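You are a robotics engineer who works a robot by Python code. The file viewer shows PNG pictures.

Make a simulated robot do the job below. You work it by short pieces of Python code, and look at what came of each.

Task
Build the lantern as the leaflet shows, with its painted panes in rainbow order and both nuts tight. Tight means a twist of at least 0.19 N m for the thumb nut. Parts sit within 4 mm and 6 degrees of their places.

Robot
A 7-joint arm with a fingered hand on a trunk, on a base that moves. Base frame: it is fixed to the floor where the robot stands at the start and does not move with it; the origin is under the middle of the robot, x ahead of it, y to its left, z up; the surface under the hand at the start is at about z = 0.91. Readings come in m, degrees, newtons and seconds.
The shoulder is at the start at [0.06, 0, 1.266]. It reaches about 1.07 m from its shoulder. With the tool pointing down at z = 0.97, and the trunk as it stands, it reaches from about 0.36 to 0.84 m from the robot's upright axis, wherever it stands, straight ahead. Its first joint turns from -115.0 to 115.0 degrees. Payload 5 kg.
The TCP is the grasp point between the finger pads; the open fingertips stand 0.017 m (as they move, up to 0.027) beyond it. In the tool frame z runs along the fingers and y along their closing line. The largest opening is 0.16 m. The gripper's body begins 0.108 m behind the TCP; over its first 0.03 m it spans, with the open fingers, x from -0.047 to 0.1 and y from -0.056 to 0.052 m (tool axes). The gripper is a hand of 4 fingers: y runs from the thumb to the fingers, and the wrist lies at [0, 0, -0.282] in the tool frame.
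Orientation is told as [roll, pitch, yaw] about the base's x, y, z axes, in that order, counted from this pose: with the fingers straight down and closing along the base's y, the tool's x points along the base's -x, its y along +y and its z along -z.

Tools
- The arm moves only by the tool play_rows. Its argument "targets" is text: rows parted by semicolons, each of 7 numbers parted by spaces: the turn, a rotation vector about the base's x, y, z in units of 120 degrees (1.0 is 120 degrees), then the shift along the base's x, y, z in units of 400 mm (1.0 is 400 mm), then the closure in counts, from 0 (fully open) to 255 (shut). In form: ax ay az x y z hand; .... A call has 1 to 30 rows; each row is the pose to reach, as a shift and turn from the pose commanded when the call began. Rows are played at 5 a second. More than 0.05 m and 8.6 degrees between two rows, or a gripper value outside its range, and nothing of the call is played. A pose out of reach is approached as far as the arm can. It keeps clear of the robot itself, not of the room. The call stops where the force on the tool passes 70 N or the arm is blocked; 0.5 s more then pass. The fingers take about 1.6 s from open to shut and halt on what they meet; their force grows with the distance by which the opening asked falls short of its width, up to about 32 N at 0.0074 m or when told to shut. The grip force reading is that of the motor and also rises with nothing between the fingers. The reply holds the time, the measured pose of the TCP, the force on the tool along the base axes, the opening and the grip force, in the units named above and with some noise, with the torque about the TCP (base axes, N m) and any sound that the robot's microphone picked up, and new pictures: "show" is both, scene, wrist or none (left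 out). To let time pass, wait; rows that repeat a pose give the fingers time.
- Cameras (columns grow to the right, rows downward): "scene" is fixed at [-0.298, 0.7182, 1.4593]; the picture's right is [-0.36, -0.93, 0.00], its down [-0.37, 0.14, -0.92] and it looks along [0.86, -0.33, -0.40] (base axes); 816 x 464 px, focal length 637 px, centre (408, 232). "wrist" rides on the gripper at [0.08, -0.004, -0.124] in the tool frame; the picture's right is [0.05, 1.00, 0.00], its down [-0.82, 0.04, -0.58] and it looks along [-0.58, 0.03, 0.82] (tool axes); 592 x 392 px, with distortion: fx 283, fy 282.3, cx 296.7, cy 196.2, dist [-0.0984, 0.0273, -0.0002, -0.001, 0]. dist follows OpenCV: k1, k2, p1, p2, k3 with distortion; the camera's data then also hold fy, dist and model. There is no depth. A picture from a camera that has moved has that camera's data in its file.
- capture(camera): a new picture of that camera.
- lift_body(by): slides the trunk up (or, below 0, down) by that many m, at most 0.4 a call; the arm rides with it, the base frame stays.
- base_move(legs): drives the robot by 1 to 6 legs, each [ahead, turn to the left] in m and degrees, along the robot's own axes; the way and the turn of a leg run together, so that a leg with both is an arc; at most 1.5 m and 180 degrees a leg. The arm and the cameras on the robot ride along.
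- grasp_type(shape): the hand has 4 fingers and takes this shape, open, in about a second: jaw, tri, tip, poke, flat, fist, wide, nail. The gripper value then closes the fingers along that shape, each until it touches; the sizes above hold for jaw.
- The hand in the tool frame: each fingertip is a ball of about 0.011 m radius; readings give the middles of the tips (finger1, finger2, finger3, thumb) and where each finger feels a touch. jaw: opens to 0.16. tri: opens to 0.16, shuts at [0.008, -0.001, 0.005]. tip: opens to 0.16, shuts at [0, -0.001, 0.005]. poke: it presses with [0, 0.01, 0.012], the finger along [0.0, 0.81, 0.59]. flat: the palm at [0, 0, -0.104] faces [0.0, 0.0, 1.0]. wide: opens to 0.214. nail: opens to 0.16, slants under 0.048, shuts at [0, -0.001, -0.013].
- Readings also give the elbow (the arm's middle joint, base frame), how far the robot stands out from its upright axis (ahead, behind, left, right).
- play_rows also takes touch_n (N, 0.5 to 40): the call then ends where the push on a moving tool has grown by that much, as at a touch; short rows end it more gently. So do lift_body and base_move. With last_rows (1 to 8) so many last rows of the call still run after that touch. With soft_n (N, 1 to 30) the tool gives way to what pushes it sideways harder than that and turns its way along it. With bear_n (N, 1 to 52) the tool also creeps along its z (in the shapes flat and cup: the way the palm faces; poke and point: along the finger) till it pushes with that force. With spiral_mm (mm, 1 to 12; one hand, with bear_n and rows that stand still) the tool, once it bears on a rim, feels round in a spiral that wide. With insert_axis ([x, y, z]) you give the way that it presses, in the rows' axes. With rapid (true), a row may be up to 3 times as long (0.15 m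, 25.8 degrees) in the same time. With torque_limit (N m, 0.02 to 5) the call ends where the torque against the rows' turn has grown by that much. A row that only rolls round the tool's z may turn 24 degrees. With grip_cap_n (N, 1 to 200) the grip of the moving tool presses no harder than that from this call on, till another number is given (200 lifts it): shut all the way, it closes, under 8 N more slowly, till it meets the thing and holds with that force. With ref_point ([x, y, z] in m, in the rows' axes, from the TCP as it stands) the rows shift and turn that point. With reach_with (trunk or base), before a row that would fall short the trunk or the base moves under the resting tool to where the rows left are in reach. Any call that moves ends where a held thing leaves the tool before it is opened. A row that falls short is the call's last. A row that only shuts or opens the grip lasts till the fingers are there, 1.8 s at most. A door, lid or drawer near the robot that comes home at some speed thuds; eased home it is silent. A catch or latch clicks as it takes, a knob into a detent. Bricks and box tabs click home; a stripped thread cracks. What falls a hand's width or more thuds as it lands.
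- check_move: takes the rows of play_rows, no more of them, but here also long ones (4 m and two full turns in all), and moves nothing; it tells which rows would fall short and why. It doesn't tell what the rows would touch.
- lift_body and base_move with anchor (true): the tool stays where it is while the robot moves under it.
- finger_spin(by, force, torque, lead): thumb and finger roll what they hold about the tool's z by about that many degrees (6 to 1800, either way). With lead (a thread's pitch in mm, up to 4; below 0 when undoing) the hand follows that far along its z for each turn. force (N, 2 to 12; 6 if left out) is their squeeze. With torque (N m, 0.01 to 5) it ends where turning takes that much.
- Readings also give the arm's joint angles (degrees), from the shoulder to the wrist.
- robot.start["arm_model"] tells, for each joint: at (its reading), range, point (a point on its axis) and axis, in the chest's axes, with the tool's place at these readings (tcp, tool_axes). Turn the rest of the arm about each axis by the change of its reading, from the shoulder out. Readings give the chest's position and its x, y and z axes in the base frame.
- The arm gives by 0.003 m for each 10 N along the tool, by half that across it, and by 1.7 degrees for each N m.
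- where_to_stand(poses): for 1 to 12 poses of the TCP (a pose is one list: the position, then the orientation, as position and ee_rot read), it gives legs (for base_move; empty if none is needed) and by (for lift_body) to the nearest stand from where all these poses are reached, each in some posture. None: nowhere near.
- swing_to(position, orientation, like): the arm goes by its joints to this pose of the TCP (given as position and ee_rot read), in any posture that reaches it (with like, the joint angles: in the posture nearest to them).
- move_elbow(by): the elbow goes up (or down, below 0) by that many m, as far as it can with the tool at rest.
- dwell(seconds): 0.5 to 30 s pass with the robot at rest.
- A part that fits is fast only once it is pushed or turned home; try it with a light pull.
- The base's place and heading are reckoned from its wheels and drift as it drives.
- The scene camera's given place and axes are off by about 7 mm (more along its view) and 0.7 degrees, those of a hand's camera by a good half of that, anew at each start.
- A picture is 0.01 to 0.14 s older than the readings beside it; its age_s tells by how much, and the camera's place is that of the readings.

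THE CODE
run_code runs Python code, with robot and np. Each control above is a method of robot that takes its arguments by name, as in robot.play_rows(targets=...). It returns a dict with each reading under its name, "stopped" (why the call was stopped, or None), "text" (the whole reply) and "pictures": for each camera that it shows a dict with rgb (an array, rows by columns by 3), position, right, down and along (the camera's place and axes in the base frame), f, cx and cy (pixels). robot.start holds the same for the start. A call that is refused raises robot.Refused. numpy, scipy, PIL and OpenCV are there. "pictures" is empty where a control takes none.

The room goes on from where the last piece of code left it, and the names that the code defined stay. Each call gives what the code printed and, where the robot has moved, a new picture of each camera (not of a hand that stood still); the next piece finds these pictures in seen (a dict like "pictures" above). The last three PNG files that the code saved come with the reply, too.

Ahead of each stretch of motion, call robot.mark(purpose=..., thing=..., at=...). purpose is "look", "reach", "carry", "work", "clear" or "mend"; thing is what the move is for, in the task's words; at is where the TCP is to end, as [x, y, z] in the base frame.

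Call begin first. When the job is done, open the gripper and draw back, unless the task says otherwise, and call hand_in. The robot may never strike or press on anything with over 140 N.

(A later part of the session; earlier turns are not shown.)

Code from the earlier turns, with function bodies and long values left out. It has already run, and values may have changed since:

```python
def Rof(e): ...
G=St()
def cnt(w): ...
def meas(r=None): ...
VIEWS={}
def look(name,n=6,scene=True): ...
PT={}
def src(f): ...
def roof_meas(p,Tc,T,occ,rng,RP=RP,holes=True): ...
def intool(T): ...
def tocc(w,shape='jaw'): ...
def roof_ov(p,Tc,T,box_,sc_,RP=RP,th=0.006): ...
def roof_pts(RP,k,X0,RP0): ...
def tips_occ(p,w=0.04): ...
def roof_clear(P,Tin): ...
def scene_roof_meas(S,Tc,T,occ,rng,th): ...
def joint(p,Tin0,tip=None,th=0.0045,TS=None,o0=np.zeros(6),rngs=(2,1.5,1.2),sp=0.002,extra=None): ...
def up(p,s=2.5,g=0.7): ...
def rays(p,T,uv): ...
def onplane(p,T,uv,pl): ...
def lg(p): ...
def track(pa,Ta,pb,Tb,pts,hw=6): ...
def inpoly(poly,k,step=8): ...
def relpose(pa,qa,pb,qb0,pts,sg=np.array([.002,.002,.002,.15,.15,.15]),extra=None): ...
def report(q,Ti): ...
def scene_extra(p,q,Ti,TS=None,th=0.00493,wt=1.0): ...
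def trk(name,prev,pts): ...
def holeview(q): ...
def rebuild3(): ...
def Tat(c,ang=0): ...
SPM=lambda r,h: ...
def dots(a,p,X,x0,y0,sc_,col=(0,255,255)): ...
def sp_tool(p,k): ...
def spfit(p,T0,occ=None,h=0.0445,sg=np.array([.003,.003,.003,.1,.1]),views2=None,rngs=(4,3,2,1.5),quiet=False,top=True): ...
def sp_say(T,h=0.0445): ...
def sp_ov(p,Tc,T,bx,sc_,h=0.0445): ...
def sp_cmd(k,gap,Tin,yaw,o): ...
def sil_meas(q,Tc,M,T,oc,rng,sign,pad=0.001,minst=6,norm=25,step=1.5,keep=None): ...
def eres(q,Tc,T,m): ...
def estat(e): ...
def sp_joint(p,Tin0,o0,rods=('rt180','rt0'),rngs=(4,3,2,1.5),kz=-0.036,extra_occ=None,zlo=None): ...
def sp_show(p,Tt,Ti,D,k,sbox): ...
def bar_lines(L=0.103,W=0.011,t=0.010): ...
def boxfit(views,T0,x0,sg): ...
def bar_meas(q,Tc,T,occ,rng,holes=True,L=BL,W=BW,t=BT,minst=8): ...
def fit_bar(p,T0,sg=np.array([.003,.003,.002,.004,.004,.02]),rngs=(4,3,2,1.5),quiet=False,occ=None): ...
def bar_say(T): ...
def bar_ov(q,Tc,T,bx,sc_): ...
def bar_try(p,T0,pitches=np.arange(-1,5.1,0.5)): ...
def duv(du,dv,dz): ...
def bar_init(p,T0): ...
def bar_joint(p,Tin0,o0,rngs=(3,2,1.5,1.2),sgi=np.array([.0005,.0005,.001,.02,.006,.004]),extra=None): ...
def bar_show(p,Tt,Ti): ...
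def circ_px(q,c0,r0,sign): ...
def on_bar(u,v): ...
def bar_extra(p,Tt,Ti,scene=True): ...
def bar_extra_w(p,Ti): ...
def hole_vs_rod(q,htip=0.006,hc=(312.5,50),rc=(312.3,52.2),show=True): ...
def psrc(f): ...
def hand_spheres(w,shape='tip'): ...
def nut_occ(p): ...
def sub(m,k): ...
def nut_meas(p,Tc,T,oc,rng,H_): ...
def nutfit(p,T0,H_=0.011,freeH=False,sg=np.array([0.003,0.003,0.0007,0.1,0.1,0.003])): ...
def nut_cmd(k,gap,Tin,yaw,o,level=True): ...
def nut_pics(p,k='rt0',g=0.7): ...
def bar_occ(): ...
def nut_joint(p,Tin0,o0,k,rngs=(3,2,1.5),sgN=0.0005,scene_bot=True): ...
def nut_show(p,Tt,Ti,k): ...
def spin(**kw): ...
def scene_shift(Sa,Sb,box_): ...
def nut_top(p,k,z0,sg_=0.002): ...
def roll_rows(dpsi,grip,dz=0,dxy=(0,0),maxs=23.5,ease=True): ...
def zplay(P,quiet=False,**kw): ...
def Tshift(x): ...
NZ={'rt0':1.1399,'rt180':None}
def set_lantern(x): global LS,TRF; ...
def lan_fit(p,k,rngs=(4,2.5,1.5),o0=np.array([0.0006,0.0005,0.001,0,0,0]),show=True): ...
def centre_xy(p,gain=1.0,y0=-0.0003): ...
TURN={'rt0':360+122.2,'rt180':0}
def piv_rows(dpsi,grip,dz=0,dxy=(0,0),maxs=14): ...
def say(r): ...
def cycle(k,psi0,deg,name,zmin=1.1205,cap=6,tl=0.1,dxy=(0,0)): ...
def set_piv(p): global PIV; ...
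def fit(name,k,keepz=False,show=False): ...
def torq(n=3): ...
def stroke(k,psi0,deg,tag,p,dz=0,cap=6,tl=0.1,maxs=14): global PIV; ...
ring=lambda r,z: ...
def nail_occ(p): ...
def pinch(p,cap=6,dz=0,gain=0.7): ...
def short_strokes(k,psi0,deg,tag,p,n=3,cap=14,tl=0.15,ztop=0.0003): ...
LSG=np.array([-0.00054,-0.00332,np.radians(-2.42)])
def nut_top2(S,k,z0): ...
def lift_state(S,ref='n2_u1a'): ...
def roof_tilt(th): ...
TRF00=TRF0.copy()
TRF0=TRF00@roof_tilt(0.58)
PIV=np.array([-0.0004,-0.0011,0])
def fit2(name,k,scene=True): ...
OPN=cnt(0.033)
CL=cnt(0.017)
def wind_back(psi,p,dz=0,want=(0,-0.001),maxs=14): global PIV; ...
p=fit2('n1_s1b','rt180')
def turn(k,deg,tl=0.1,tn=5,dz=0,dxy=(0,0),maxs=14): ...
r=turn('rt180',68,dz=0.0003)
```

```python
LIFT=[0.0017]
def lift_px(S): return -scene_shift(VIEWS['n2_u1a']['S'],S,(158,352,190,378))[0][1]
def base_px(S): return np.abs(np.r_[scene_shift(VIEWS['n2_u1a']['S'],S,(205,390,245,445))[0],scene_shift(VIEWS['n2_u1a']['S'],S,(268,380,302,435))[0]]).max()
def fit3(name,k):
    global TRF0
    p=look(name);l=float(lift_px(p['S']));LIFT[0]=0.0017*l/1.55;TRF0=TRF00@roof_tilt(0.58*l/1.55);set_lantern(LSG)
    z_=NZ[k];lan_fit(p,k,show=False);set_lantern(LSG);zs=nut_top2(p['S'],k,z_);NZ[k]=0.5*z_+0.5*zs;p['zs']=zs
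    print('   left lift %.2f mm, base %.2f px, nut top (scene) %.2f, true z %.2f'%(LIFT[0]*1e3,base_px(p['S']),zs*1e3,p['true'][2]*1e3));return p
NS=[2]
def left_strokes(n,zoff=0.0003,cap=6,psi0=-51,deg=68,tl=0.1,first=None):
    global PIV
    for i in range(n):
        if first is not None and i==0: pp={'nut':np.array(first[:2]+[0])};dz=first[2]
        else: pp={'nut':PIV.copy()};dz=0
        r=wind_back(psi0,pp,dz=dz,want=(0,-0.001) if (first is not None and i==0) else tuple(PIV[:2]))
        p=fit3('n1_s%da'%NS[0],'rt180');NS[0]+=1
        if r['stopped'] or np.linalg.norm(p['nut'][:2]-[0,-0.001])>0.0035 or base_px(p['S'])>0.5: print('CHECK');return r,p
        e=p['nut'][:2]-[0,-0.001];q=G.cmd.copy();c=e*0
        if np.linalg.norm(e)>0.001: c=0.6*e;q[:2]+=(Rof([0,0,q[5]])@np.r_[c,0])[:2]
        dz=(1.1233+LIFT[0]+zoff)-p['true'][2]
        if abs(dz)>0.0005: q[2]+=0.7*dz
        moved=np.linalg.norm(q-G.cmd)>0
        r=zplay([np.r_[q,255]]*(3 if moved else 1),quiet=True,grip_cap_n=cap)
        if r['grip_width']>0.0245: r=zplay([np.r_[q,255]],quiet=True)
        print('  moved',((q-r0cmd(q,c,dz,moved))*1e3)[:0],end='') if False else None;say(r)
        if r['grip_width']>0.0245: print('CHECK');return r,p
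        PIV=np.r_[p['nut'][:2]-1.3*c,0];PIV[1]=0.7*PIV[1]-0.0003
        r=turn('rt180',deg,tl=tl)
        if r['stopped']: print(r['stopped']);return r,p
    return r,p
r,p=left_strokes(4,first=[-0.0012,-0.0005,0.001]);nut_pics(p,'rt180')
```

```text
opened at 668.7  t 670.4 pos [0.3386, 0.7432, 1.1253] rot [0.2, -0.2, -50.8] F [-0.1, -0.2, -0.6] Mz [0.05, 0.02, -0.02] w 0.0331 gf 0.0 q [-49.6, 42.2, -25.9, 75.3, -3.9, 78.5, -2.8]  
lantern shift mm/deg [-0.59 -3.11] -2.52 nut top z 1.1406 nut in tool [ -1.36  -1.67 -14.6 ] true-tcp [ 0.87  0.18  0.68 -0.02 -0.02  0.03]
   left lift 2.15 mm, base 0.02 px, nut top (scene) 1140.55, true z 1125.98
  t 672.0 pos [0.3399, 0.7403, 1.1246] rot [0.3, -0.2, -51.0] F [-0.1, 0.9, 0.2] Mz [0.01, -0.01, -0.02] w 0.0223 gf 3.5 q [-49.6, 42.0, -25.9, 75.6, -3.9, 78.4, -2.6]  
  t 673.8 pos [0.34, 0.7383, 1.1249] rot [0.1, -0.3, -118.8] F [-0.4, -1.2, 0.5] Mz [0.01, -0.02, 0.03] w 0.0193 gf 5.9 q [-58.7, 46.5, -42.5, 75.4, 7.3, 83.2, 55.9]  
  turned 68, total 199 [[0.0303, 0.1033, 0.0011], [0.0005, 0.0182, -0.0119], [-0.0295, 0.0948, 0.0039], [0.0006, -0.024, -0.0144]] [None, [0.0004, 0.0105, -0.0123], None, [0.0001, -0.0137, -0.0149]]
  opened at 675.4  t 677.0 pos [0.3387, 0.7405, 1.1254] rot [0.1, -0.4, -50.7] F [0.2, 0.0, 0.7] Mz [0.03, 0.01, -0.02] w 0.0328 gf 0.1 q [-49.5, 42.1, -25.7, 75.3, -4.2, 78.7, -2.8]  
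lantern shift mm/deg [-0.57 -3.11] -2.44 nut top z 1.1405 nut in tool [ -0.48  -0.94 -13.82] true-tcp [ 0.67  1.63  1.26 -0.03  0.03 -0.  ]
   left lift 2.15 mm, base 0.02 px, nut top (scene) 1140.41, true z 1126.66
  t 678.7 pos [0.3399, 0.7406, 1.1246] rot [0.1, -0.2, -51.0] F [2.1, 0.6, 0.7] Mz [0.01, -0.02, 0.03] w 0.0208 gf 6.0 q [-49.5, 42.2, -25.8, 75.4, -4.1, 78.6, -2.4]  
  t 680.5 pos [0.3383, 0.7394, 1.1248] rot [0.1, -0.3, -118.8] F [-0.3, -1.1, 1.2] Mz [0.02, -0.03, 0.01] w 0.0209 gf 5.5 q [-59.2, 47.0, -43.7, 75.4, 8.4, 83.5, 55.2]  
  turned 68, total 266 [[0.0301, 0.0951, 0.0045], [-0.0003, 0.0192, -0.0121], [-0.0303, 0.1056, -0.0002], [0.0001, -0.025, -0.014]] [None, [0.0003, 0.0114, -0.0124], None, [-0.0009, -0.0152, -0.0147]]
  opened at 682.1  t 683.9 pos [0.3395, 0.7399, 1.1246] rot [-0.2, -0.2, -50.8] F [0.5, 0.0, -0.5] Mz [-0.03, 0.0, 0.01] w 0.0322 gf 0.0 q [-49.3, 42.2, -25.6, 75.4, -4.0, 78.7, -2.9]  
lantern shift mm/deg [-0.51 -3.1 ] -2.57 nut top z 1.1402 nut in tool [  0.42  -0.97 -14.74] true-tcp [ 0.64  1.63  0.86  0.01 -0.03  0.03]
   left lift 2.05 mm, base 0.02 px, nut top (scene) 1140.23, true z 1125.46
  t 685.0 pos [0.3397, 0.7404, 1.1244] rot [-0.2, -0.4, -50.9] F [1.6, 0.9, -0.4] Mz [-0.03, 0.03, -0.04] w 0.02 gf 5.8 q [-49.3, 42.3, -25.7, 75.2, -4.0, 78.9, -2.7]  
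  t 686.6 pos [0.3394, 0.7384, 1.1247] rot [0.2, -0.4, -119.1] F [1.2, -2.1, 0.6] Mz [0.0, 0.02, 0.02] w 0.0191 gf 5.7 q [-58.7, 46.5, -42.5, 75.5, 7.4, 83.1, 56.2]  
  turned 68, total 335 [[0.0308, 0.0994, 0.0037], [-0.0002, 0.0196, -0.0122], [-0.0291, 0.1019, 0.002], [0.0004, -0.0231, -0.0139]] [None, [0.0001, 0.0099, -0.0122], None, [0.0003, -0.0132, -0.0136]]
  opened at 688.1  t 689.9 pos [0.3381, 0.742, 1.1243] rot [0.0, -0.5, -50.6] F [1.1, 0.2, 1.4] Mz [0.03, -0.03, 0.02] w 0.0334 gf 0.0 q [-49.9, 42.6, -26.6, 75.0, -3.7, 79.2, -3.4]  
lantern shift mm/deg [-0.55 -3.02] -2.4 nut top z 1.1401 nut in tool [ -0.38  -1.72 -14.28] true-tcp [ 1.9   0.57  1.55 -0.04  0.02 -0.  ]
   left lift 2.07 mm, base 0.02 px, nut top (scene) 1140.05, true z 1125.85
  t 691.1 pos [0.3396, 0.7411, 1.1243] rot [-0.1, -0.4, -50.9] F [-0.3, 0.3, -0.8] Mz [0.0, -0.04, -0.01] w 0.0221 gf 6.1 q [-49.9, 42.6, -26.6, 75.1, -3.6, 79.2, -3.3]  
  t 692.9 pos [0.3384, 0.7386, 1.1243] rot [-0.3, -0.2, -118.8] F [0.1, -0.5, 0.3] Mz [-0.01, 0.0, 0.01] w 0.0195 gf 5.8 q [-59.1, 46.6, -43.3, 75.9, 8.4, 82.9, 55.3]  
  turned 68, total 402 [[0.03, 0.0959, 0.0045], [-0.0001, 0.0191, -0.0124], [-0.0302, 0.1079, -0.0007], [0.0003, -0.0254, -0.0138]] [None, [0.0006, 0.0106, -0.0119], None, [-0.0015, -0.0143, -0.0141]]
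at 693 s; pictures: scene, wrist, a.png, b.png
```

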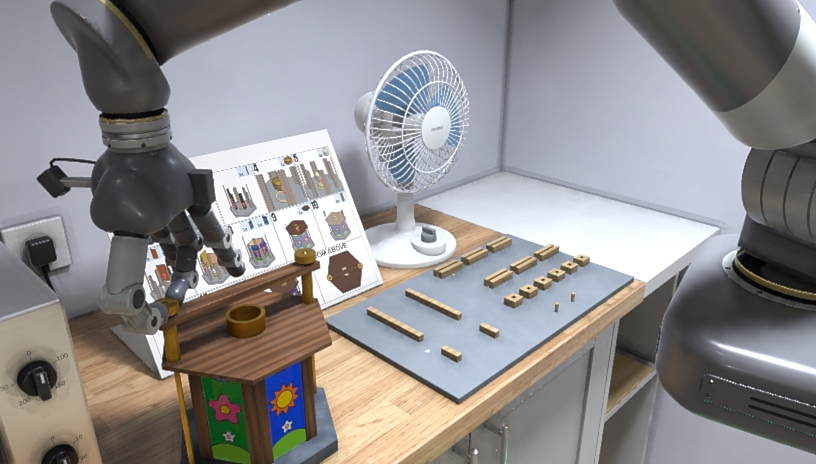

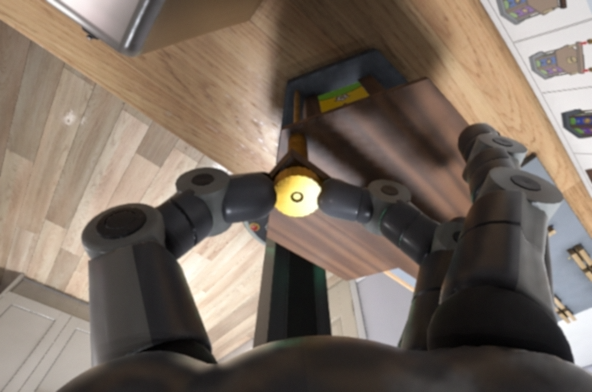

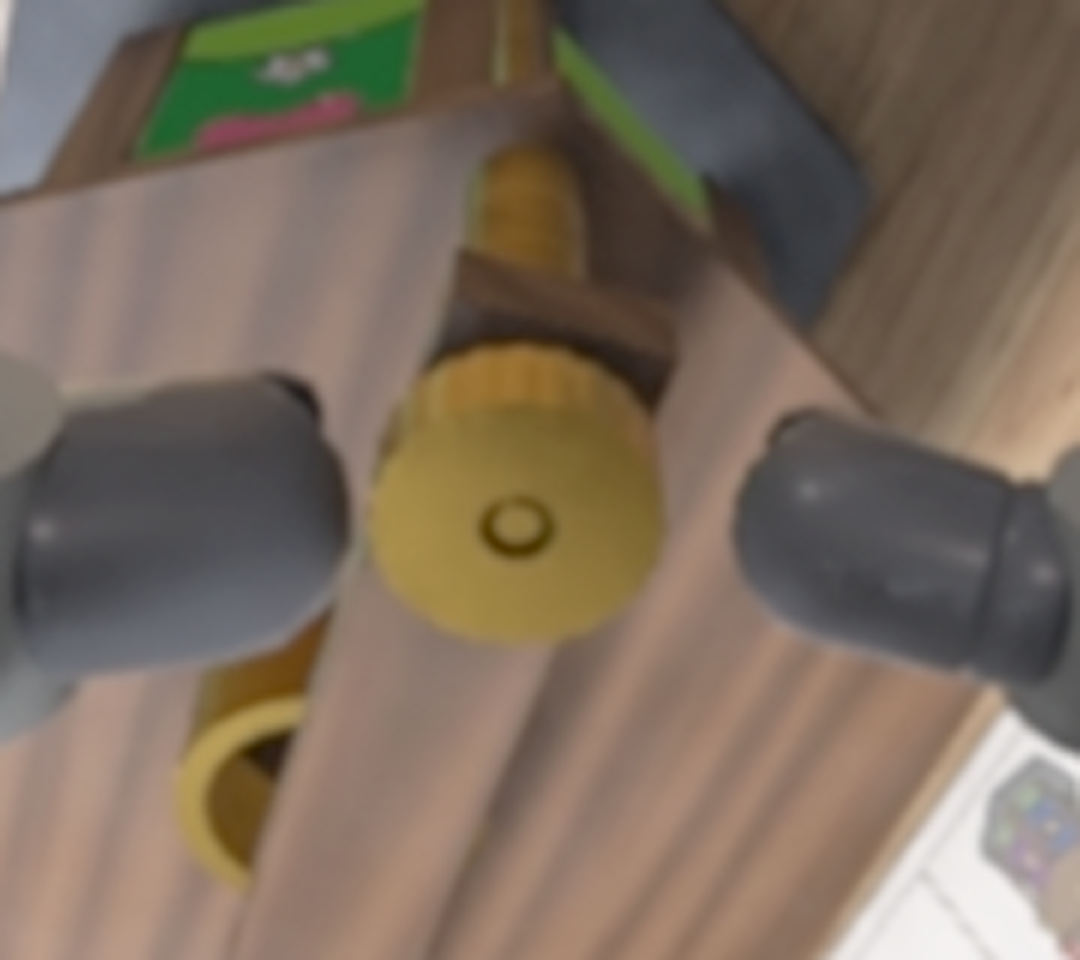

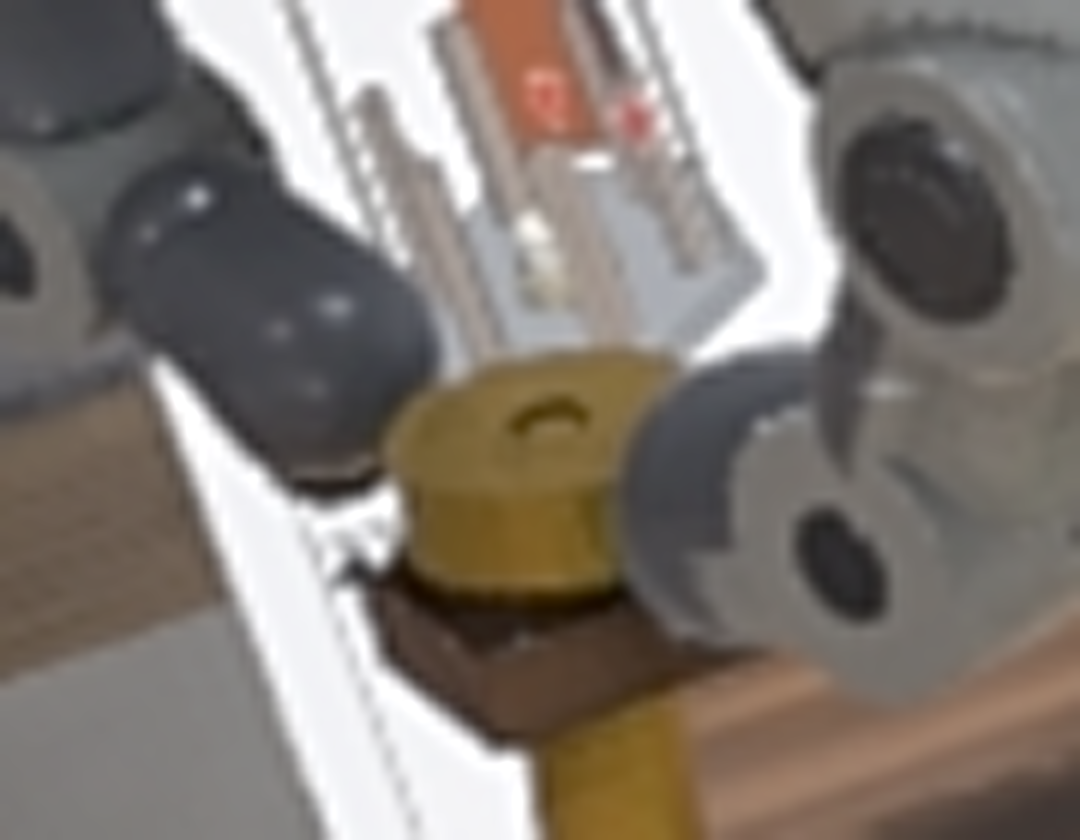

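```python
r,p=left_strokes(6,zoff=0.0);nut_pics(p,'rt180')
```

```text
opened at 694.4  t 696.0 pos [0.3403, 0.7403, 1.1228] rot [0.1, -0.3, -50.4] F [0.8, 1.2, -0.1] Mz [-0.01, -0.02, 0.03] w 0.0321 gf 0.1 q [-50.1, 42.3, -26.8, 75.7, -3.3, 78.5, -3.6]  
lantern shift mm/deg [-0.55 -3.01] -2.5 nut top z 1.1399 nut in tool [  1.33  -0.55 -15.59] true-tcp [ 0.02  0.33  1.53 -0.06 -0.   -0.02]
   left lift 2.13 mm, base 0.02 px, nut top (scene) 1139.94, true z 1124.33
  t 697.8 pos [0.3406, 0.7397, 1.1241] rot [0.2, -0.4, -50.8] F [0.8, 1.1, 0.0] Mz [-0.01, 0.0, -0.02] w 0.0211 gf 3.1 q [-50.2, 42.2, -26.9, 75.7, -3.4, 78.7, -3.4]  
  t 699.6 pos [0.338, 0.7395, 1.1248] rot [0.0, -0.1, -119.1] F [3.0, -1.8, -0.6] Mz [0.02, 0.01, 0.02] w 0.0201 gf 6.1 q [-59.4, 46.6, -43.5, 75.8, 8.3, 83.1, 55.8]  
  turned 68, total 471 [[0.03, 0.0958, 0.0045], [-0.0003, 0.0207, -0.0108], [-0.03, 0.0981, 0.003], [0.0002, -0.0238, -0.0142]] [None, [-0.0006, 0.0125, -0.0104], None, [0.0023, -0.013, -0.0132]]
  opened at 701.2  t 703.4 pos [0.3385, 0.7422, 1.1242] rot [0.2, -0.2, -51.1] F [0.3, -0.1, 0.4] Mz [0.04, -0.02, 0.0] w 0.0327 gf 0.0 q [-49.3, 42.0, -25.5, 75.4, -4.2, 78.5, -2.3]  
lantern shift mm/deg [-0.58 -3.07] -2.48 nut top z 1.1398 nut in tool [ -0.57  -1.34 -13.36] true-tcp [ 1.17  0.37  2.2  -0.02 -0.01  0.  ]
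   left lift 2.16 mm, base 0.02 px, nut top (scene) 1139.74, true z 1126.40
  t 705.5 pos [0.3391, 0.7401, 1.1243] rot [0.2, -0.2, -51.1] F [1.0, 0.9, -0.9] Mz [-0.05, 0.0, -0.01] w 0.0194 gf 6.5 q [-49.3, 42.1, -25.5, 75.4, -4.1, 78.4, -2.2]  
  t 707.2 pos [0.3397, 0.7394, 1.1249] rot [-0.3, -0.1, -119.0] F [0.6, -1.1, -1.6] Mz [0.05, 0.03, 0.06] w 0.0192 gf 6.0 q [-58.4, 46.3, -42.1, 75.6, 7.6, 82.7, 56.2]  
  turned 68, total 539 [[0.0304, 0.0967, 0.004], [0.0004, 0.0186, -0.0114], [-0.0299, 0.0949, 0.0045], [0.0001, -0.0253, -0.0144]] [None, [0.0008, 0.0098, -0.0118], None, [-0.0008, -0.014, -0.0133]]
  opened at 708.8  t 710.5 pos [0.338, 0.7409, 1.1246] rot [0.2, -0.4, -50.7] F [0.0, -0.8, 0.2] Mz [-0.01, -0.03, 0.01] w 0.0326 gf 0.2 q [-49.5, 42.1, -25.5, 75.5, -4.2, 78.5, -2.7]  
lantern shift mm/deg [-0.52 -3.  ] -2.49 nut top z 1.1395 nut in tool [ -0.83  -0.04 -14.42] true-tcp [ 0.59  1.09  0.5  -0.06  0.04  0.  ]
   left lift 2.04 mm, base 0.02 px, nut top (scene) 1139.54, true z 1125.10
  t 712.2 pos [0.339, 0.7397, 1.1241] rot [0.1, -0.3, -50.9] F [-0.5, -0.3, 0.5] Mz [0.07, -0.01, 0.0] w 0.0205 gf 6.5 q [-49.3, 42.2, -25.6, 75.4, -4.1, 78.5, -2.6]  
  t 714.0 pos [0.3391, 0.7385, 1.1238] rot [-0.1, -0.2, -118.9] F [-2.3, -1.5, 0.5] Mz [-0.02, -0.08, 0.01] w 0.02 gf 6.3 q [-59.1, 46.8, -43.5, 75.7, 8.5, 83.0, 55.2]  
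  turned 68, total 607 [[0.0299, 0.0975, 0.0037], [0.0, 0.0196, -0.0119], [-0.03, 0.0953, 0.0038], [-0.0008, -0.026, -0.0136]] [None, [-0.0017, 0.0109, -0.0123], None, [0.0009, -0.0156, -0.0136]]
  opened at 715.5  t 717.1 pos [0.3396, 0.7409, 1.124] rot [0.3, -0.4, -50.5] F [0.4, -0.2, 1.4] Mz [0.01, 0.02, -0.02] w 0.0326 gf 0.1 q [-49.3, 42.2, -25.5, 75.4, -4.1, 78.3, -2.8]  
lantern shift mm/deg [-0.45 -3.02] -2.37 nut top z 1.1394 nut in tool [ -0.3   -1.56 -14.88] true-tcp [ 0.43  1.56  0.52 -0.05  0.06 -0.  ]
   left lift 1.86 mm, base 0.03 px, nut top (scene) 1139.35, true z 1124.52
  t 719.0 pos [0.3404, 0.7424, 1.1251] rot [0.2, -0.3, -50.8] F [0.2, -1.3, -0.1] Mz [-0.02, 0.0, -0.04] w 0.0184 gf 6.7 q [-49.3, 42.2, -25.6, 75.4, -4.1, 78.5, -2.6]  
  t 720.7 pos [0.3398, 0.738, 1.125] rot [-0.1, -0.4, -119.3] F [-0.1, -2.1, 0.4] Mz [0.01, -0.01, 0.01] w 0.0175 gf 6.0 q [-58.4, 46.6, -42.5, 75.4, 7.6, 83.2, 56.0]  
  turned 68, total 675 [[0.0294, 0.0936, 0.0039], [-0.0002, 0.0167, -0.0113], [-0.0298, 0.0971, 0.0048], [-0.0004, -0.0252, -0.0137]] [None, [0.0001, 0.0085, -0.0104], None, [-0.0002, -0.0149, -0.0122]]
  opened at 722.3  t 723.9 pos [0.3392, 0.7402, 1.125] rot [-0.1, -0.3, -50.6] F [0.4, -0.7, -0.4] Mz [-0.01, 0.0, 0.0] w 0.0322 gf 0.0 q [-49.5, 42.2, -25.8, 75.3, -4.0, 78.9, -3.1]  
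lantern shift mm/deg [-0.54 -2.82] -2.38 nut top z 1.1393 nut in tool [  0.23  -1.15 -13.49] true-tcp [ 0.71  1.75  0.78 -0.   -0.07  0.03]
   left lift 1.62 mm, base 0.03 px, nut top (scene) 1139.09, true z 1125.78
  t 725.6 pos [0.3395, 0.7403, 1.1247] rot [-0.1, -0.3, -51.0] F [-0.4, -0.7, 0.7] Mz [0.03, 0.01, 0.01] w 0.0211 gf 6.0 q [-49.5, 42.3, -25.9, 75.2, -3.9, 78.9, -2.8]  
  t 727.2 pos [0.3395, 0.7395, 1.1243] rot [-0.2, -0.4, -118.9] F [-1.7, 0.9, 1.9] Mz [0.0, 0.0, 0.04] w 0.0208 gf 6.1 q [-58.7, 46.5, -42.9, 75.7, 8.0, 83.1, 55.5]  
  turned 68, total 743 [[0.0299, 0.0938, 0.0038], [0.0003, 0.019, -0.0116], [-0.0303, 0.0954, 0.0042], [-0.0002, -0.0249, -0.0141]] [None, [0.0012, 0.0112, -0.0123], None, [-0.0003, -0.0153, -0.0128]]
  opened at 728.7  t 730.4 pos [0.3403, 0.7404, 1.1232] rot [0.1, -0.4, -50.5] F [0.3, 0.1, 0.0] Mz [-0.02, -0.02, -0.01] w 0.0336 gf 0.0 q [-49.9, 42.3, -26.4, 75.5, -3.6, 78.6, -3.2]  
lantern shift mm/deg [-0.49 -2.8 ] -2.3 nut top z 1.1391 nut in tool [  0.84  -1.19 -14.45] true-tcp [ 0.01  1.08  1.49 -0.03 -0.07  0.01]
   left lift 1.57 mm, base 0.03 px, nut top (scene) 1138.94, true z 1124.69
  t 731.9 pos [0.3401, 0.7406, 1.1231] rot [0.1, -0.4, -50.8] F [0.4, -0.2, -0.3] Mz [0.02, 0.04, -0.05] w 0.0201 gf 6.1 q [-49.9, 42.4, -26.5, 75.5, -3.5, 78.7, -3.0]  
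  t 733.5 pos [0.3391, 0.7378, 1.1249] rot [-0.1, -0.3, -119.2] F [-0.2, -1.8, 0.4] Mz [0.0, 0.01, 0.05] w 0.0191 gf 5.8 q [-58.9, 46.8, -43.1, 75.7, 8.4, 83.0, 55.8]  
  turned 68, total 812 [[0.0295, 0.095, 0.0036], [-0.0003, 0.0186, -0.012], [-0.0296, 0.0963, 0.004], [0.0002, -0.0235, -0.0142]] [None, [0.0005, 0.0098, -0.012], None, [0.0016, -0.0141, -0.0136]]
at 734 s; pictures: scene, wrist, a.png, b.png
```

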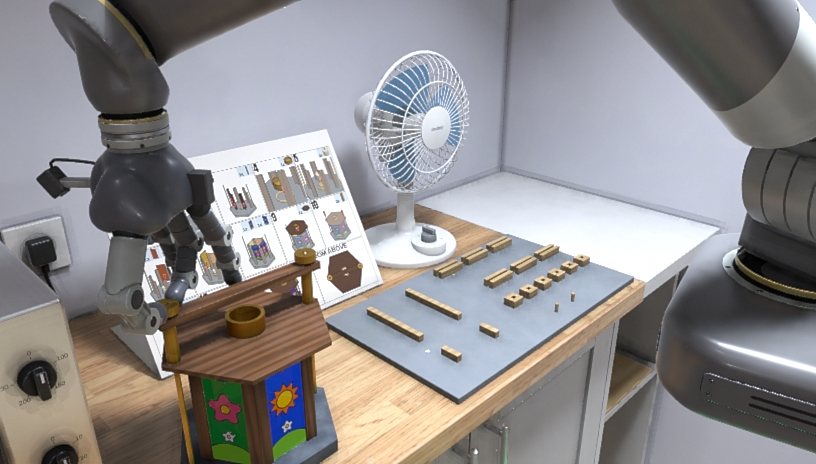

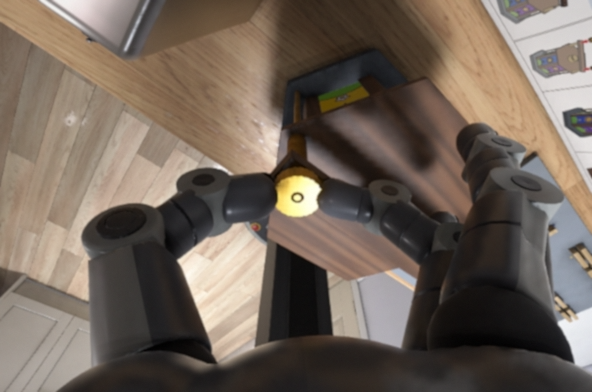

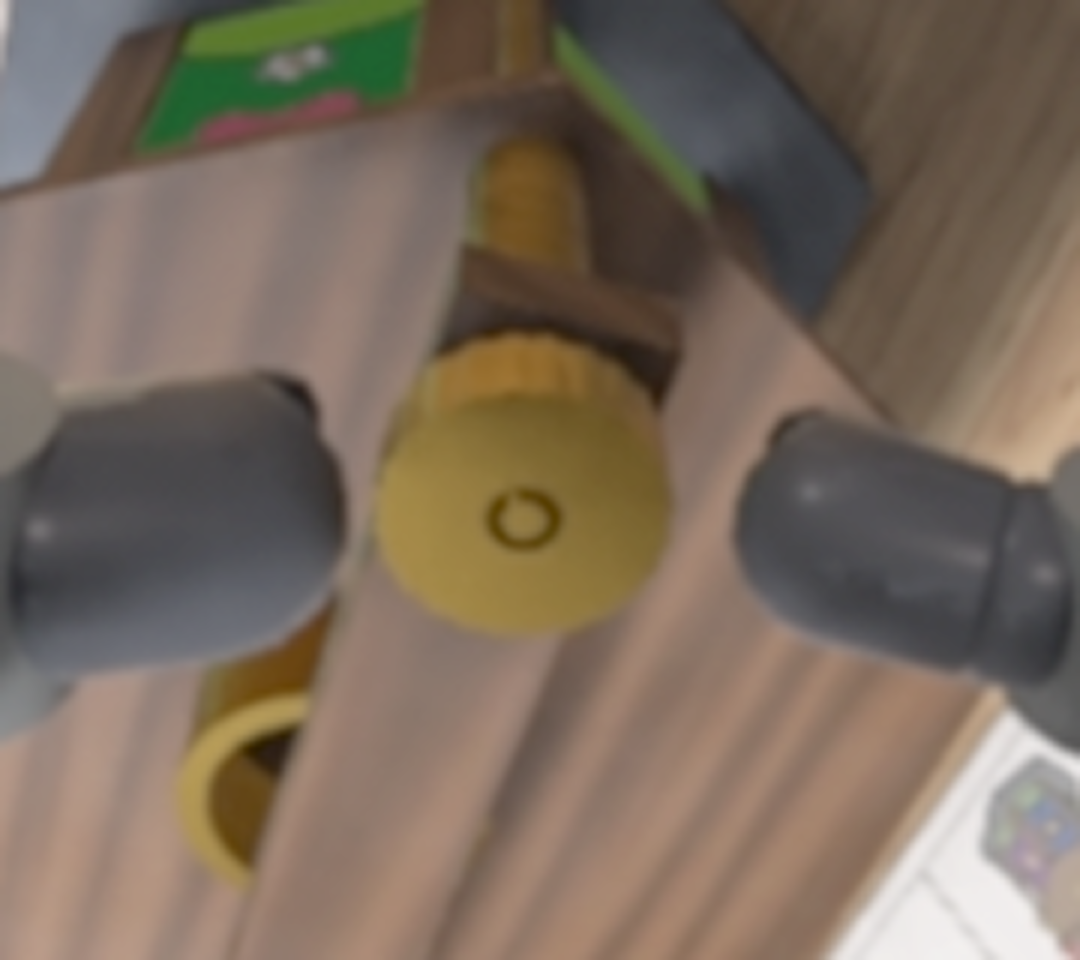

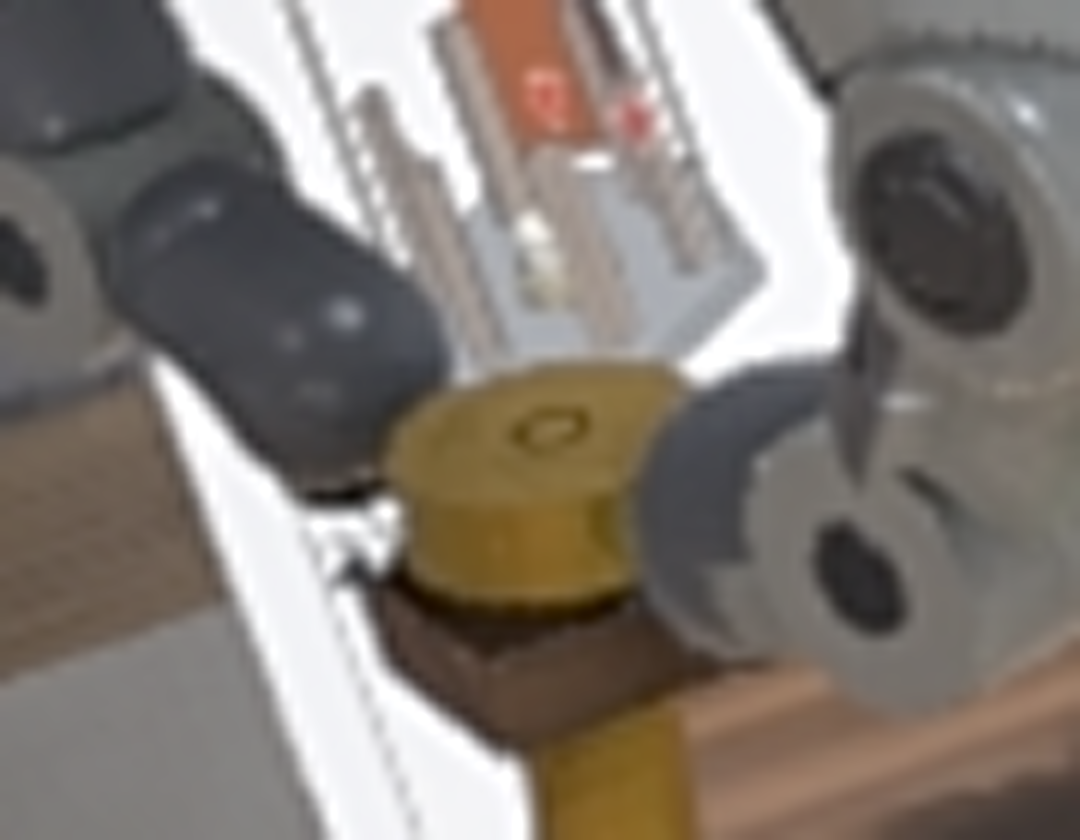

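```python
r,p=left_strokes(5,zoff=-0.0001);nut_pics(p,'rt180');lift_state(p['S'])
```

```text
opened at 735.1  t 736.8 pos [0.3396, 0.7423, 1.1242] rot [-0.2, 0.0, -50.6] F [-0.2, 0.3, 0.0] Mz [-0.02, 0.02, 0.02] w 0.0332 gf 0.1 q [-48.7, 42.3, -24.9, 75.1, -4.3, 78.6, -2.9]  
lantern shift mm/deg [-0.7  -2.83] -2.37 nut top z 1.1390 nut in tool [ -0.13  -2.53 -13.93] true-tcp [ 0.92  0.82  0.87  0.03 -0.12  0.08]
   left lift 1.34 mm, base 0.03 px, nut top (scene) 1138.75, true z 1125.07
  t 737.9 pos [0.3391, 0.7402, 1.123] rot [-0.2, -0.1, -50.8] F [0.4, 0.4, 0.5] Mz [0.03, 0.07, 0.03] w 0.0232 gf 6.4 q [-48.8, 42.2, -24.9, 75.4, -4.2, 78.5, -2.7]  
  t 739.5 pos [0.3408, 0.7392, 1.1239] rot [-0.2, -0.4, -119.2] F [0.3, -0.5, 0.4] Mz [0.01, 0.01, 0.04] w 0.0192 gf 6.3 q [-58.2, 46.6, -41.8, 75.4, 7.4, 82.8, 56.5]  
  turned 68, total 880 [[0.03, 0.0948, 0.0038], [0.0007, 0.0178, -0.0119], [-0.0298, 0.0946, 0.0055], [-0.0002, -0.0244, -0.0138]] [None, [0.0007, 0.0103, -0.0119], None, [-0.0008, -0.0141, -0.0142]]
  opened at 741.0  t 742.8 pos [0.338, 0.7399, 1.124] rot [-0.2, 0.0, -50.7] F [-0.5, -0.2, 0.8] Mz [-0.01, -0.05, -0.01] w 0.0332 gf 0.2 q [-48.9, 41.9, -24.9, 75.7, -4.3, 78.4, -2.6]  
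lantern shift mm/deg [-0.67 -2.81] -2.27 nut top z 1.1389 nut in tool [  1.1   -0.12 -14.49] true-tcp [ 1.31  0.68  0.42 -0.   -0.13  0.07]
   left lift 1.12 mm, base 0.03 px, nut top (scene) 1138.64, true z 1124.42
  t 744.5 pos [0.3383, 0.7402, 1.1238] rot [-0.2, 0.0, -50.8] F [0.5, -1.1, 0.2] Mz [-0.01, 0.0, 0.03] w 0.0207 gf 6.0 q [-48.9, 42.0, -24.9, 75.6, -4.3, 78.4, -2.6]  
  t 746.2 pos [0.3377, 0.7395, 1.1237] rot [-0.3, 0.1, -119.2] F [-0.1, -1.7, -0.9] Mz [0.01, -0.01, 0.04] w 0.0205 gf 6.4 q [-58.5, 46.3, -42.1, 76.0, 8.0, 82.1, 56.4]  
  turned 68, total 948 [[0.0301, 0.0943, 0.004], [0.0004, 0.02, -0.0117], [-0.0305, 0.1074, -0.0011], [0.0, -0.0238, -0.0139]] [None, [-0.0014, 0.011, -0.0122], None, [0.0019, -0.013, -0.0134]]
  opened at 747.7  t 749.4 pos [0.339, 0.7415, 1.1238] rot [0.1, 0.0, -50.5] F [0.0, 0.4, 0.2] Mz [0.01, -0.05, -0.01] w 0.0331 gf 0.0 q [-49.3, 42.1, -25.5, 75.4, -4.0, 78.6, -3.0]  
lantern shift mm/deg [-0.62 -2.86] -2.38 nut top z 1.1387 nut in tool [ -0.23  -0.74 -13.71] true-tcp [ 0.22  0.56  1.14 -0.02 -0.19  0.08]
   left lift 0.90 mm, base 0.03 px, nut top (scene) 1138.42, true z 1124.94
  t 751.1 pos [0.3383, 0.7407, 1.1233] rot [0.0, -0.2, -50.9] F [0.1, 1.2, -1.5] Mz [0.01, 0.0, 0.0] w 0.0199 gf 5.5 q [-49.3, 42.3, -25.6, 75.4, -3.9, 78.5, -2.8]  
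  t 752.7 pos [0.3398, 0.7393, 1.122] rot [-0.2, -0.2, -119.3] F [0.4, -1.3, 0.6] Mz [0.0, 0.01, 0.02] w 0.0194 gf 6.1 q [-58.4, 46.6, -42.3, 75.6, 7.9, 82.7, 56.3]  
  turned 68, total 1017 [[0.0296, 0.1015, 0.0024], [-0.0004, 0.0195, -0.0117], [-0.0304, 0.1029, 0.0019], [0.0004, -0.0239, -0.0138]] [None, [0.0003, 0.0097, -0.0121], None, [0.0005, -0.0142, -0.014]]
  opened at 754.3  t 755.9 pos [0.3399, 0.7401, 1.1236] rot [0.1, -0.4, -50.6] F [0.5, -0.2, -0.5] Mz [-0.01, 0.02, -0.01] w 0.0331 gf 0.1 q [-49.4, 42.2, -25.5, 75.6, -4.1, 78.3, -2.8]  
lantern shift mm/deg [-0.6  -2.83] -2.42 nut top z 1.1384 nut in tool [  0.13  -0.83 -14.41] true-tcp [-0.26  1.73  0.41 -0.03 -0.09  0.05]
   left lift 0.77 mm, base 0.02 px, nut top (scene) 1138.24, true z 1124.01
  t 757.2 pos [0.3404, 0.7397, 1.1235] rot [0.1, -0.3, -50.9] F [-0.4, 0.2, 0.4] Mz [0.02, 0.02, -0.01] w 0.0214 gf 5.7 q [-49.4, 42.2, -25.6, 75.6, -4.0, 78.3, -2.5]  
  t 759.0 pos [0.3388, 0.7403, 1.1234] rot [-0.2, -0.2, -119.0] F [-0.3, -2.5, 1.8] Mz [0.04, 0.01, 0.05] w 0.0208 gf 6.0 q [-58.5, 46.6, -42.1, 75.6, 7.7, 82.6, 56.2]  
  turned 68, total 1085 [[0.0305, 0.1014, 0.0019], [0.0, 0.0202, -0.0122], [-0.0301, 0.1021, 0.0017], [0.0003, -0.0251, -0.0142]] [None, [-0.0001, 0.0115, -0.0119], None, [0.0005, -0.0138, -0.0143]]
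  opened at 760.5  t 762.2 pos [0.3376, 0.7419, 1.1233] rot [0.2, -0.3, -50.6] F [0.3, 0.6, 0.6] Mz [0.02, -0.01, -0.02] w 0.033 gf 0.1 q [-49.5, 42.1, -25.6, 75.6, -4.2, 78.3, -2.7]  
lantern shift mm/deg [-0.78 -2.9 ] -2.36 nut top z 1.1384 nut in tool [  0.1   -0.45 -14.65] true-tcp [ 1.49 -0.36  0.44 -0.01 -0.12  0.1 ]
   left lift 0.67 mm, base 0.03 px, nut top (scene) 1138.14, true z 1123.74
  t 763.5 pos [0.3403, 0.7409, 1.1235] rot [0.1, -0.3, -50.8] F [1.5, 0.8, -0.2] Mz [-0.04, 0.01, -0.02] w 0.0199 gf 6.2 q [-49.5, 42.1, -25.6, 75.5, -4.2, 78.4, -2.6]  
  t 765.2 pos [0.3403, 0.7405, 1.1235] rot [-0.2, -0.3, -119.1] F [0.5, -3.8, 0.3] Mz [0.03, -0.04, 0.05] w 0.019 gf 6.5 q [-58.6, 46.8, -42.6, 75.5, 8.0, 82.8, 56.0]  
  turned 68, total 1153 [[0.0298, 0.1022, 0.0016], [-0.0006, 0.0189, -0.0119], [-0.0298, 0.101, 0.0021], [-0.0001, -0.025, -0.014]] [None, [0.0001, 0.0107, -0.0119], None, [0.0006, -0.0129, -0.014]]
[('roofL', [-0.35, -0.61]), ('chim', [-0.58, -0.26]), ('roofR', [-0.43, 0.08]), ('flower', [-0.01, -0.03]), ('sun', [-0.03, 0.01]), ('baseR', [-0.08, -0.17])]
at 765 s; pictures: scene, wrist, a.png, b.png
```

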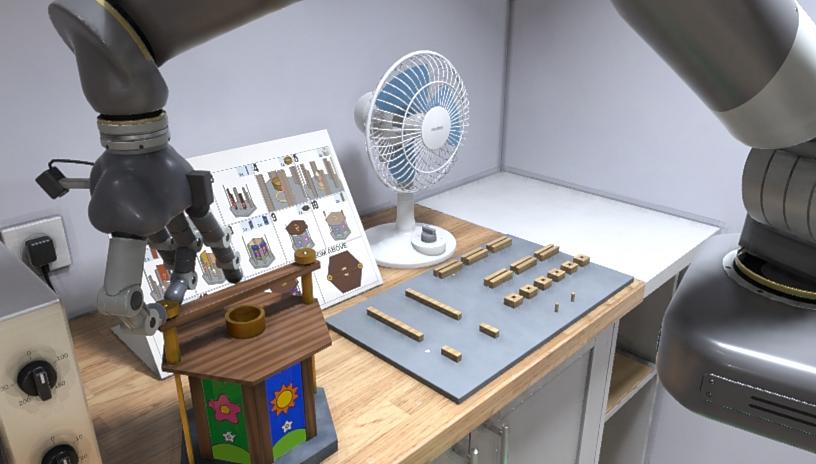

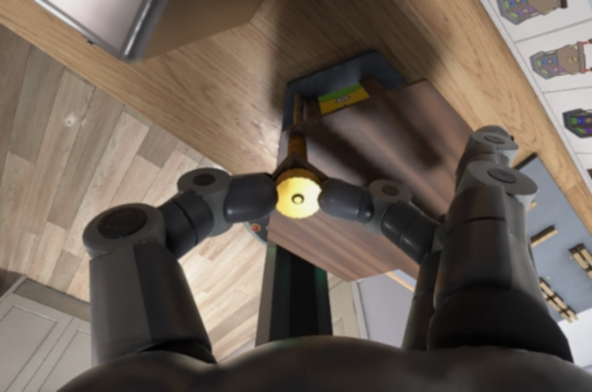

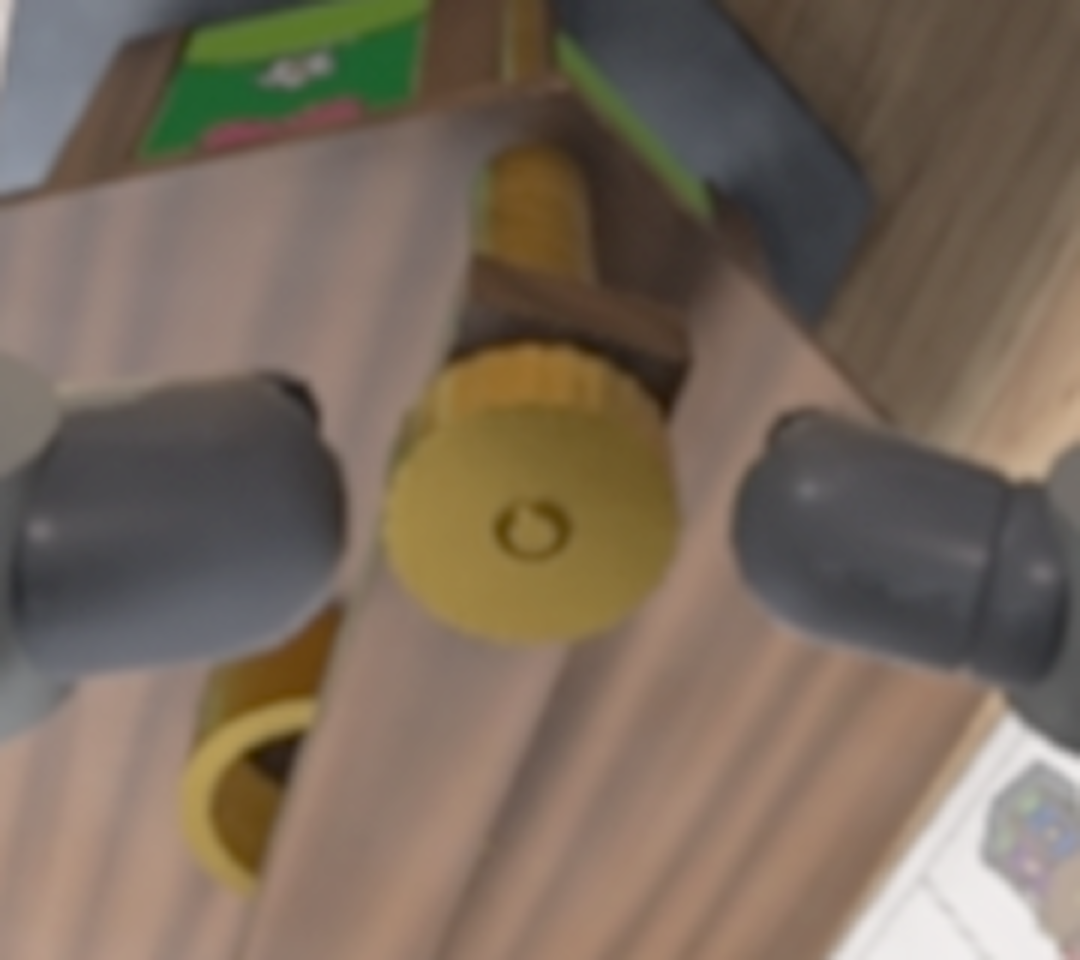

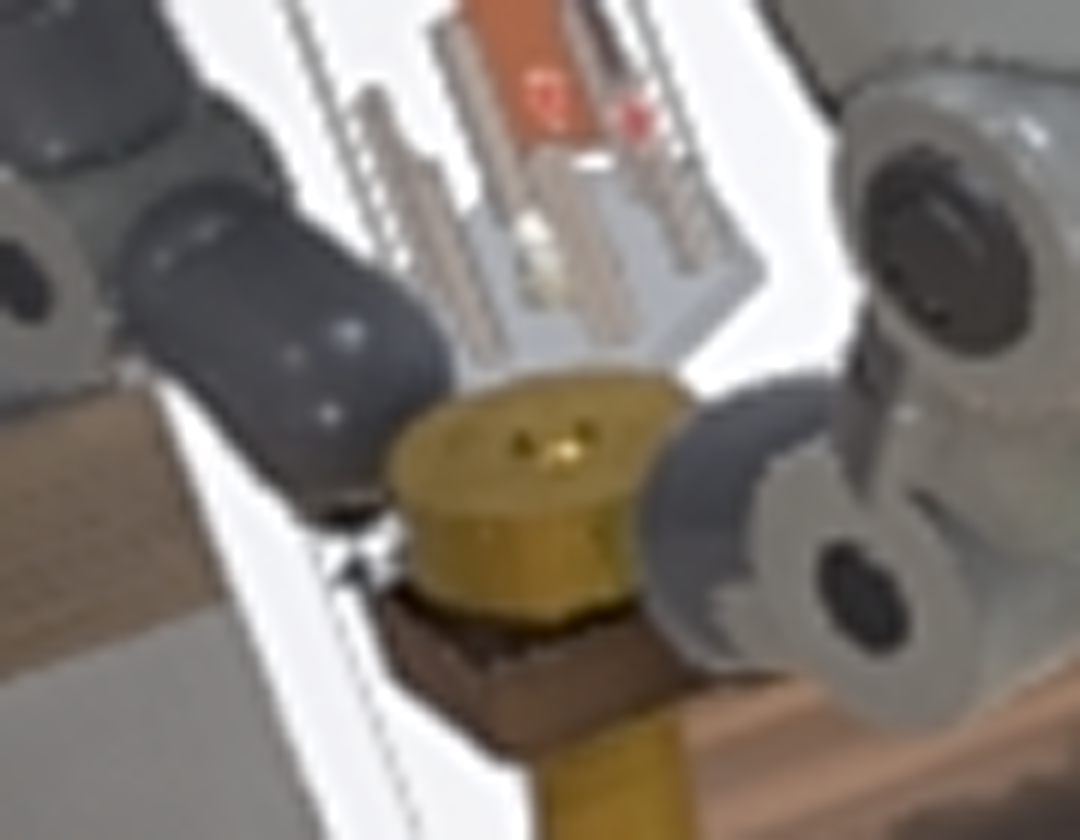

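```python
import inspect
robot.mark(purpose='work',thing='left thumb nut: screw it down',at=[0.339,0.741,1.123])
r,p=left_strokes(3,zoff=-0.0001)
torq(2)
p=fit3('n1_s%dc'%NS[0],'rt180');nut_pics(p,'rt180')
```

```text
opened at 766.7  t 768.3 pos [0.3394, 0.7414, 1.1221] rot [0.1, -0.3, -50.5] F [0.0, -0.1, 0.4] Mz [0.0, -0.01, 0.02] w 0.033 gf 0.1 q [-48.9, 42.1, -24.6, 75.5, -4.7, 78.1, -2.3]  
lantern shift mm/deg [-0.78 -2.91] -2.39 nut top z 1.1381 nut in tool [ -0.16  -0.92 -14.85] true-tcp [-0.11  0.64  1.19 -0.02 -0.1   0.05]
   left lift 0.56 mm, base 0.03 px, nut top (scene) 1137.88, true z 1123.29
  t 769.6 pos [0.3398, 0.7418, 1.122] rot [0.0, -0.3, -50.8] F [0.8, 0.1, -0.3] Mz [0.01, -0.01, 0.03] w 0.0211 gf 6.5 q [-48.9, 42.2, -24.7, 75.3, -4.6, 78.2, -2.1]  
  t 771.2 pos [0.3393, 0.7392, 1.1238] rot [-0.3, -0.3, -118.9] F [1.8, -1.1, -0.5] Mz [0.04, 0.02, 0.0] w 0.0194 gf 6.3 q [-58.7, 46.8, -42.8, 75.5, 8.2, 83.0, 55.5]  
  turned 68, total 1221 [[0.0306, 0.0943, 0.0035], [0.0001, 0.0192, -0.0114], [-0.0305, 0.0949, 0.0042], [-0.0003, -0.0241, -0.0143]] [None, [0.0, 0.0107, -0.0125], None, [0.0005, -0.0129, -0.0134]]
  opened at 772.7  t 774.3 pos [0.3384, 0.7403, 1.123] rot [-0.2, -0.4, -50.6] F [-0.6, -0.8, -1.1] Mz [-0.02, -0.02, 0.02] w 0.0333 gf 0.0 q [-48.9, 42.3, -24.9, 75.2, -4.6, 78.6, -2.6]  
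lantern shift mm/deg [-0.9  -2.84] -2.44 nut top z 1.1381 nut in tool [  0.22  -1.56 -14.39] true-tcp [ 1.54  1.9   0.67  0.01 -0.11  0.08]
   left lift 0.53 mm, base 0.03 px, nut top (scene) 1137.78, true z 1123.67
  t 775.6 pos [0.3385, 0.7401, 1.1229] rot [-0.1, -0.4, -50.7] F [-0.3, -0.2, 0.9] Mz [-0.06, 0.0, 0.01] w 0.0223 gf 5.6 q [-48.9, 42.3, -24.9, 75.2, -4.6, 78.6, -2.4]  
  t 777.4 pos [0.3384, 0.738, 1.1232] rot [-0.2, -0.3, -119.1] F [0.7, -0.5, 1.2] Mz [0.03, 0.04, 0.07] w 0.0213 gf 6.2 q [-58.2, 46.4, -41.7, 75.6, 7.3, 82.7, 56.4]  
  turned 68, total 1290 [[0.0304, 0.0987, 0.004], [0.0001, 0.0198, -0.0122], [-0.0306, 0.099, 0.0043], [-0.0007, -0.0253, -0.0137]] [None, [0.0007, 0.0106, -0.0121], None, [-0.0005, -0.0156, -0.0142]]
  opened at 778.9  t 780.6 pos [0.3402, 0.741, 1.1228] rot [0.0, -0.3, -50.6] F [-0.1, 0.2, 0.7] Mz [-0.01, 0.0, 0.01] w 0.0322 gf 0.0 q [-48.9, 42.4, -25.1, 75.2, -4.2, 78.5, -2.8]  
lantern shift mm/deg [-0.86 -2.88] -2.38 nut top z 1.1379 nut in tool [  0.52  -2.22 -14.18] true-tcp [ 0.41  1.35  0.96 -0.04 -0.08  0.06]
   left lift 0.39 mm, base 0.03 px, nut top (scene) 1137.62, true z 1123.76
  t 782.1 pos [0.3379, 0.7425, 1.1222] rot [-0.1, -0.3, -50.9] F [1.0, 2.0, -1.0] Mz [0.01, 0.03, 0.0] w 0.0193 gf 6.0 q [-49.1, 42.3, -25.1, 75.5, -4.2, 78.4, -2.5]  
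  t 783.7 pos [0.339, 0.7401, 1.1228] rot [-0.3, -0.2, -119.2] F [0.5, 0.4, -0.1] Mz [-0.02, 0.01, 0.05] w 0.0193 gf 6.4 q [-58.3, 46.3, -41.9, 75.8, 7.6, 82.5, 56.3]  
  turned 68, total 1358 [[0.0301, 0.095, 0.0035], [0.0002, 0.0193, -0.0117], [-0.0304, 0.0954, 0.0051], [-0.0003, -0.0238, -0.0136]] [None, [0.0003, 0.0115, -0.0117], None, [0.0013, -0.0133, -0.0145]]
torques [[0.0, 0.02, 0.06], [-0.01, 0.01, 0.03]] mean Mz 0.045 F [0.57, 0.76, 0.27] gf 5.9 w 0.0193
lantern shift mm/deg [-0.83 -2.98] -2.53 nut top z 1.1377 nut in tool [  0.5   -0.89 -15.12] true-tcp [ 0.24  0.53 -0.21  0.11  0.04  0.06]
   left lift 0.34 mm, base 0.01 px, nut top (scene) 1137.69, true z 1122.59
at 785 s; pictures: scene, wrist, a.png, b.png
```

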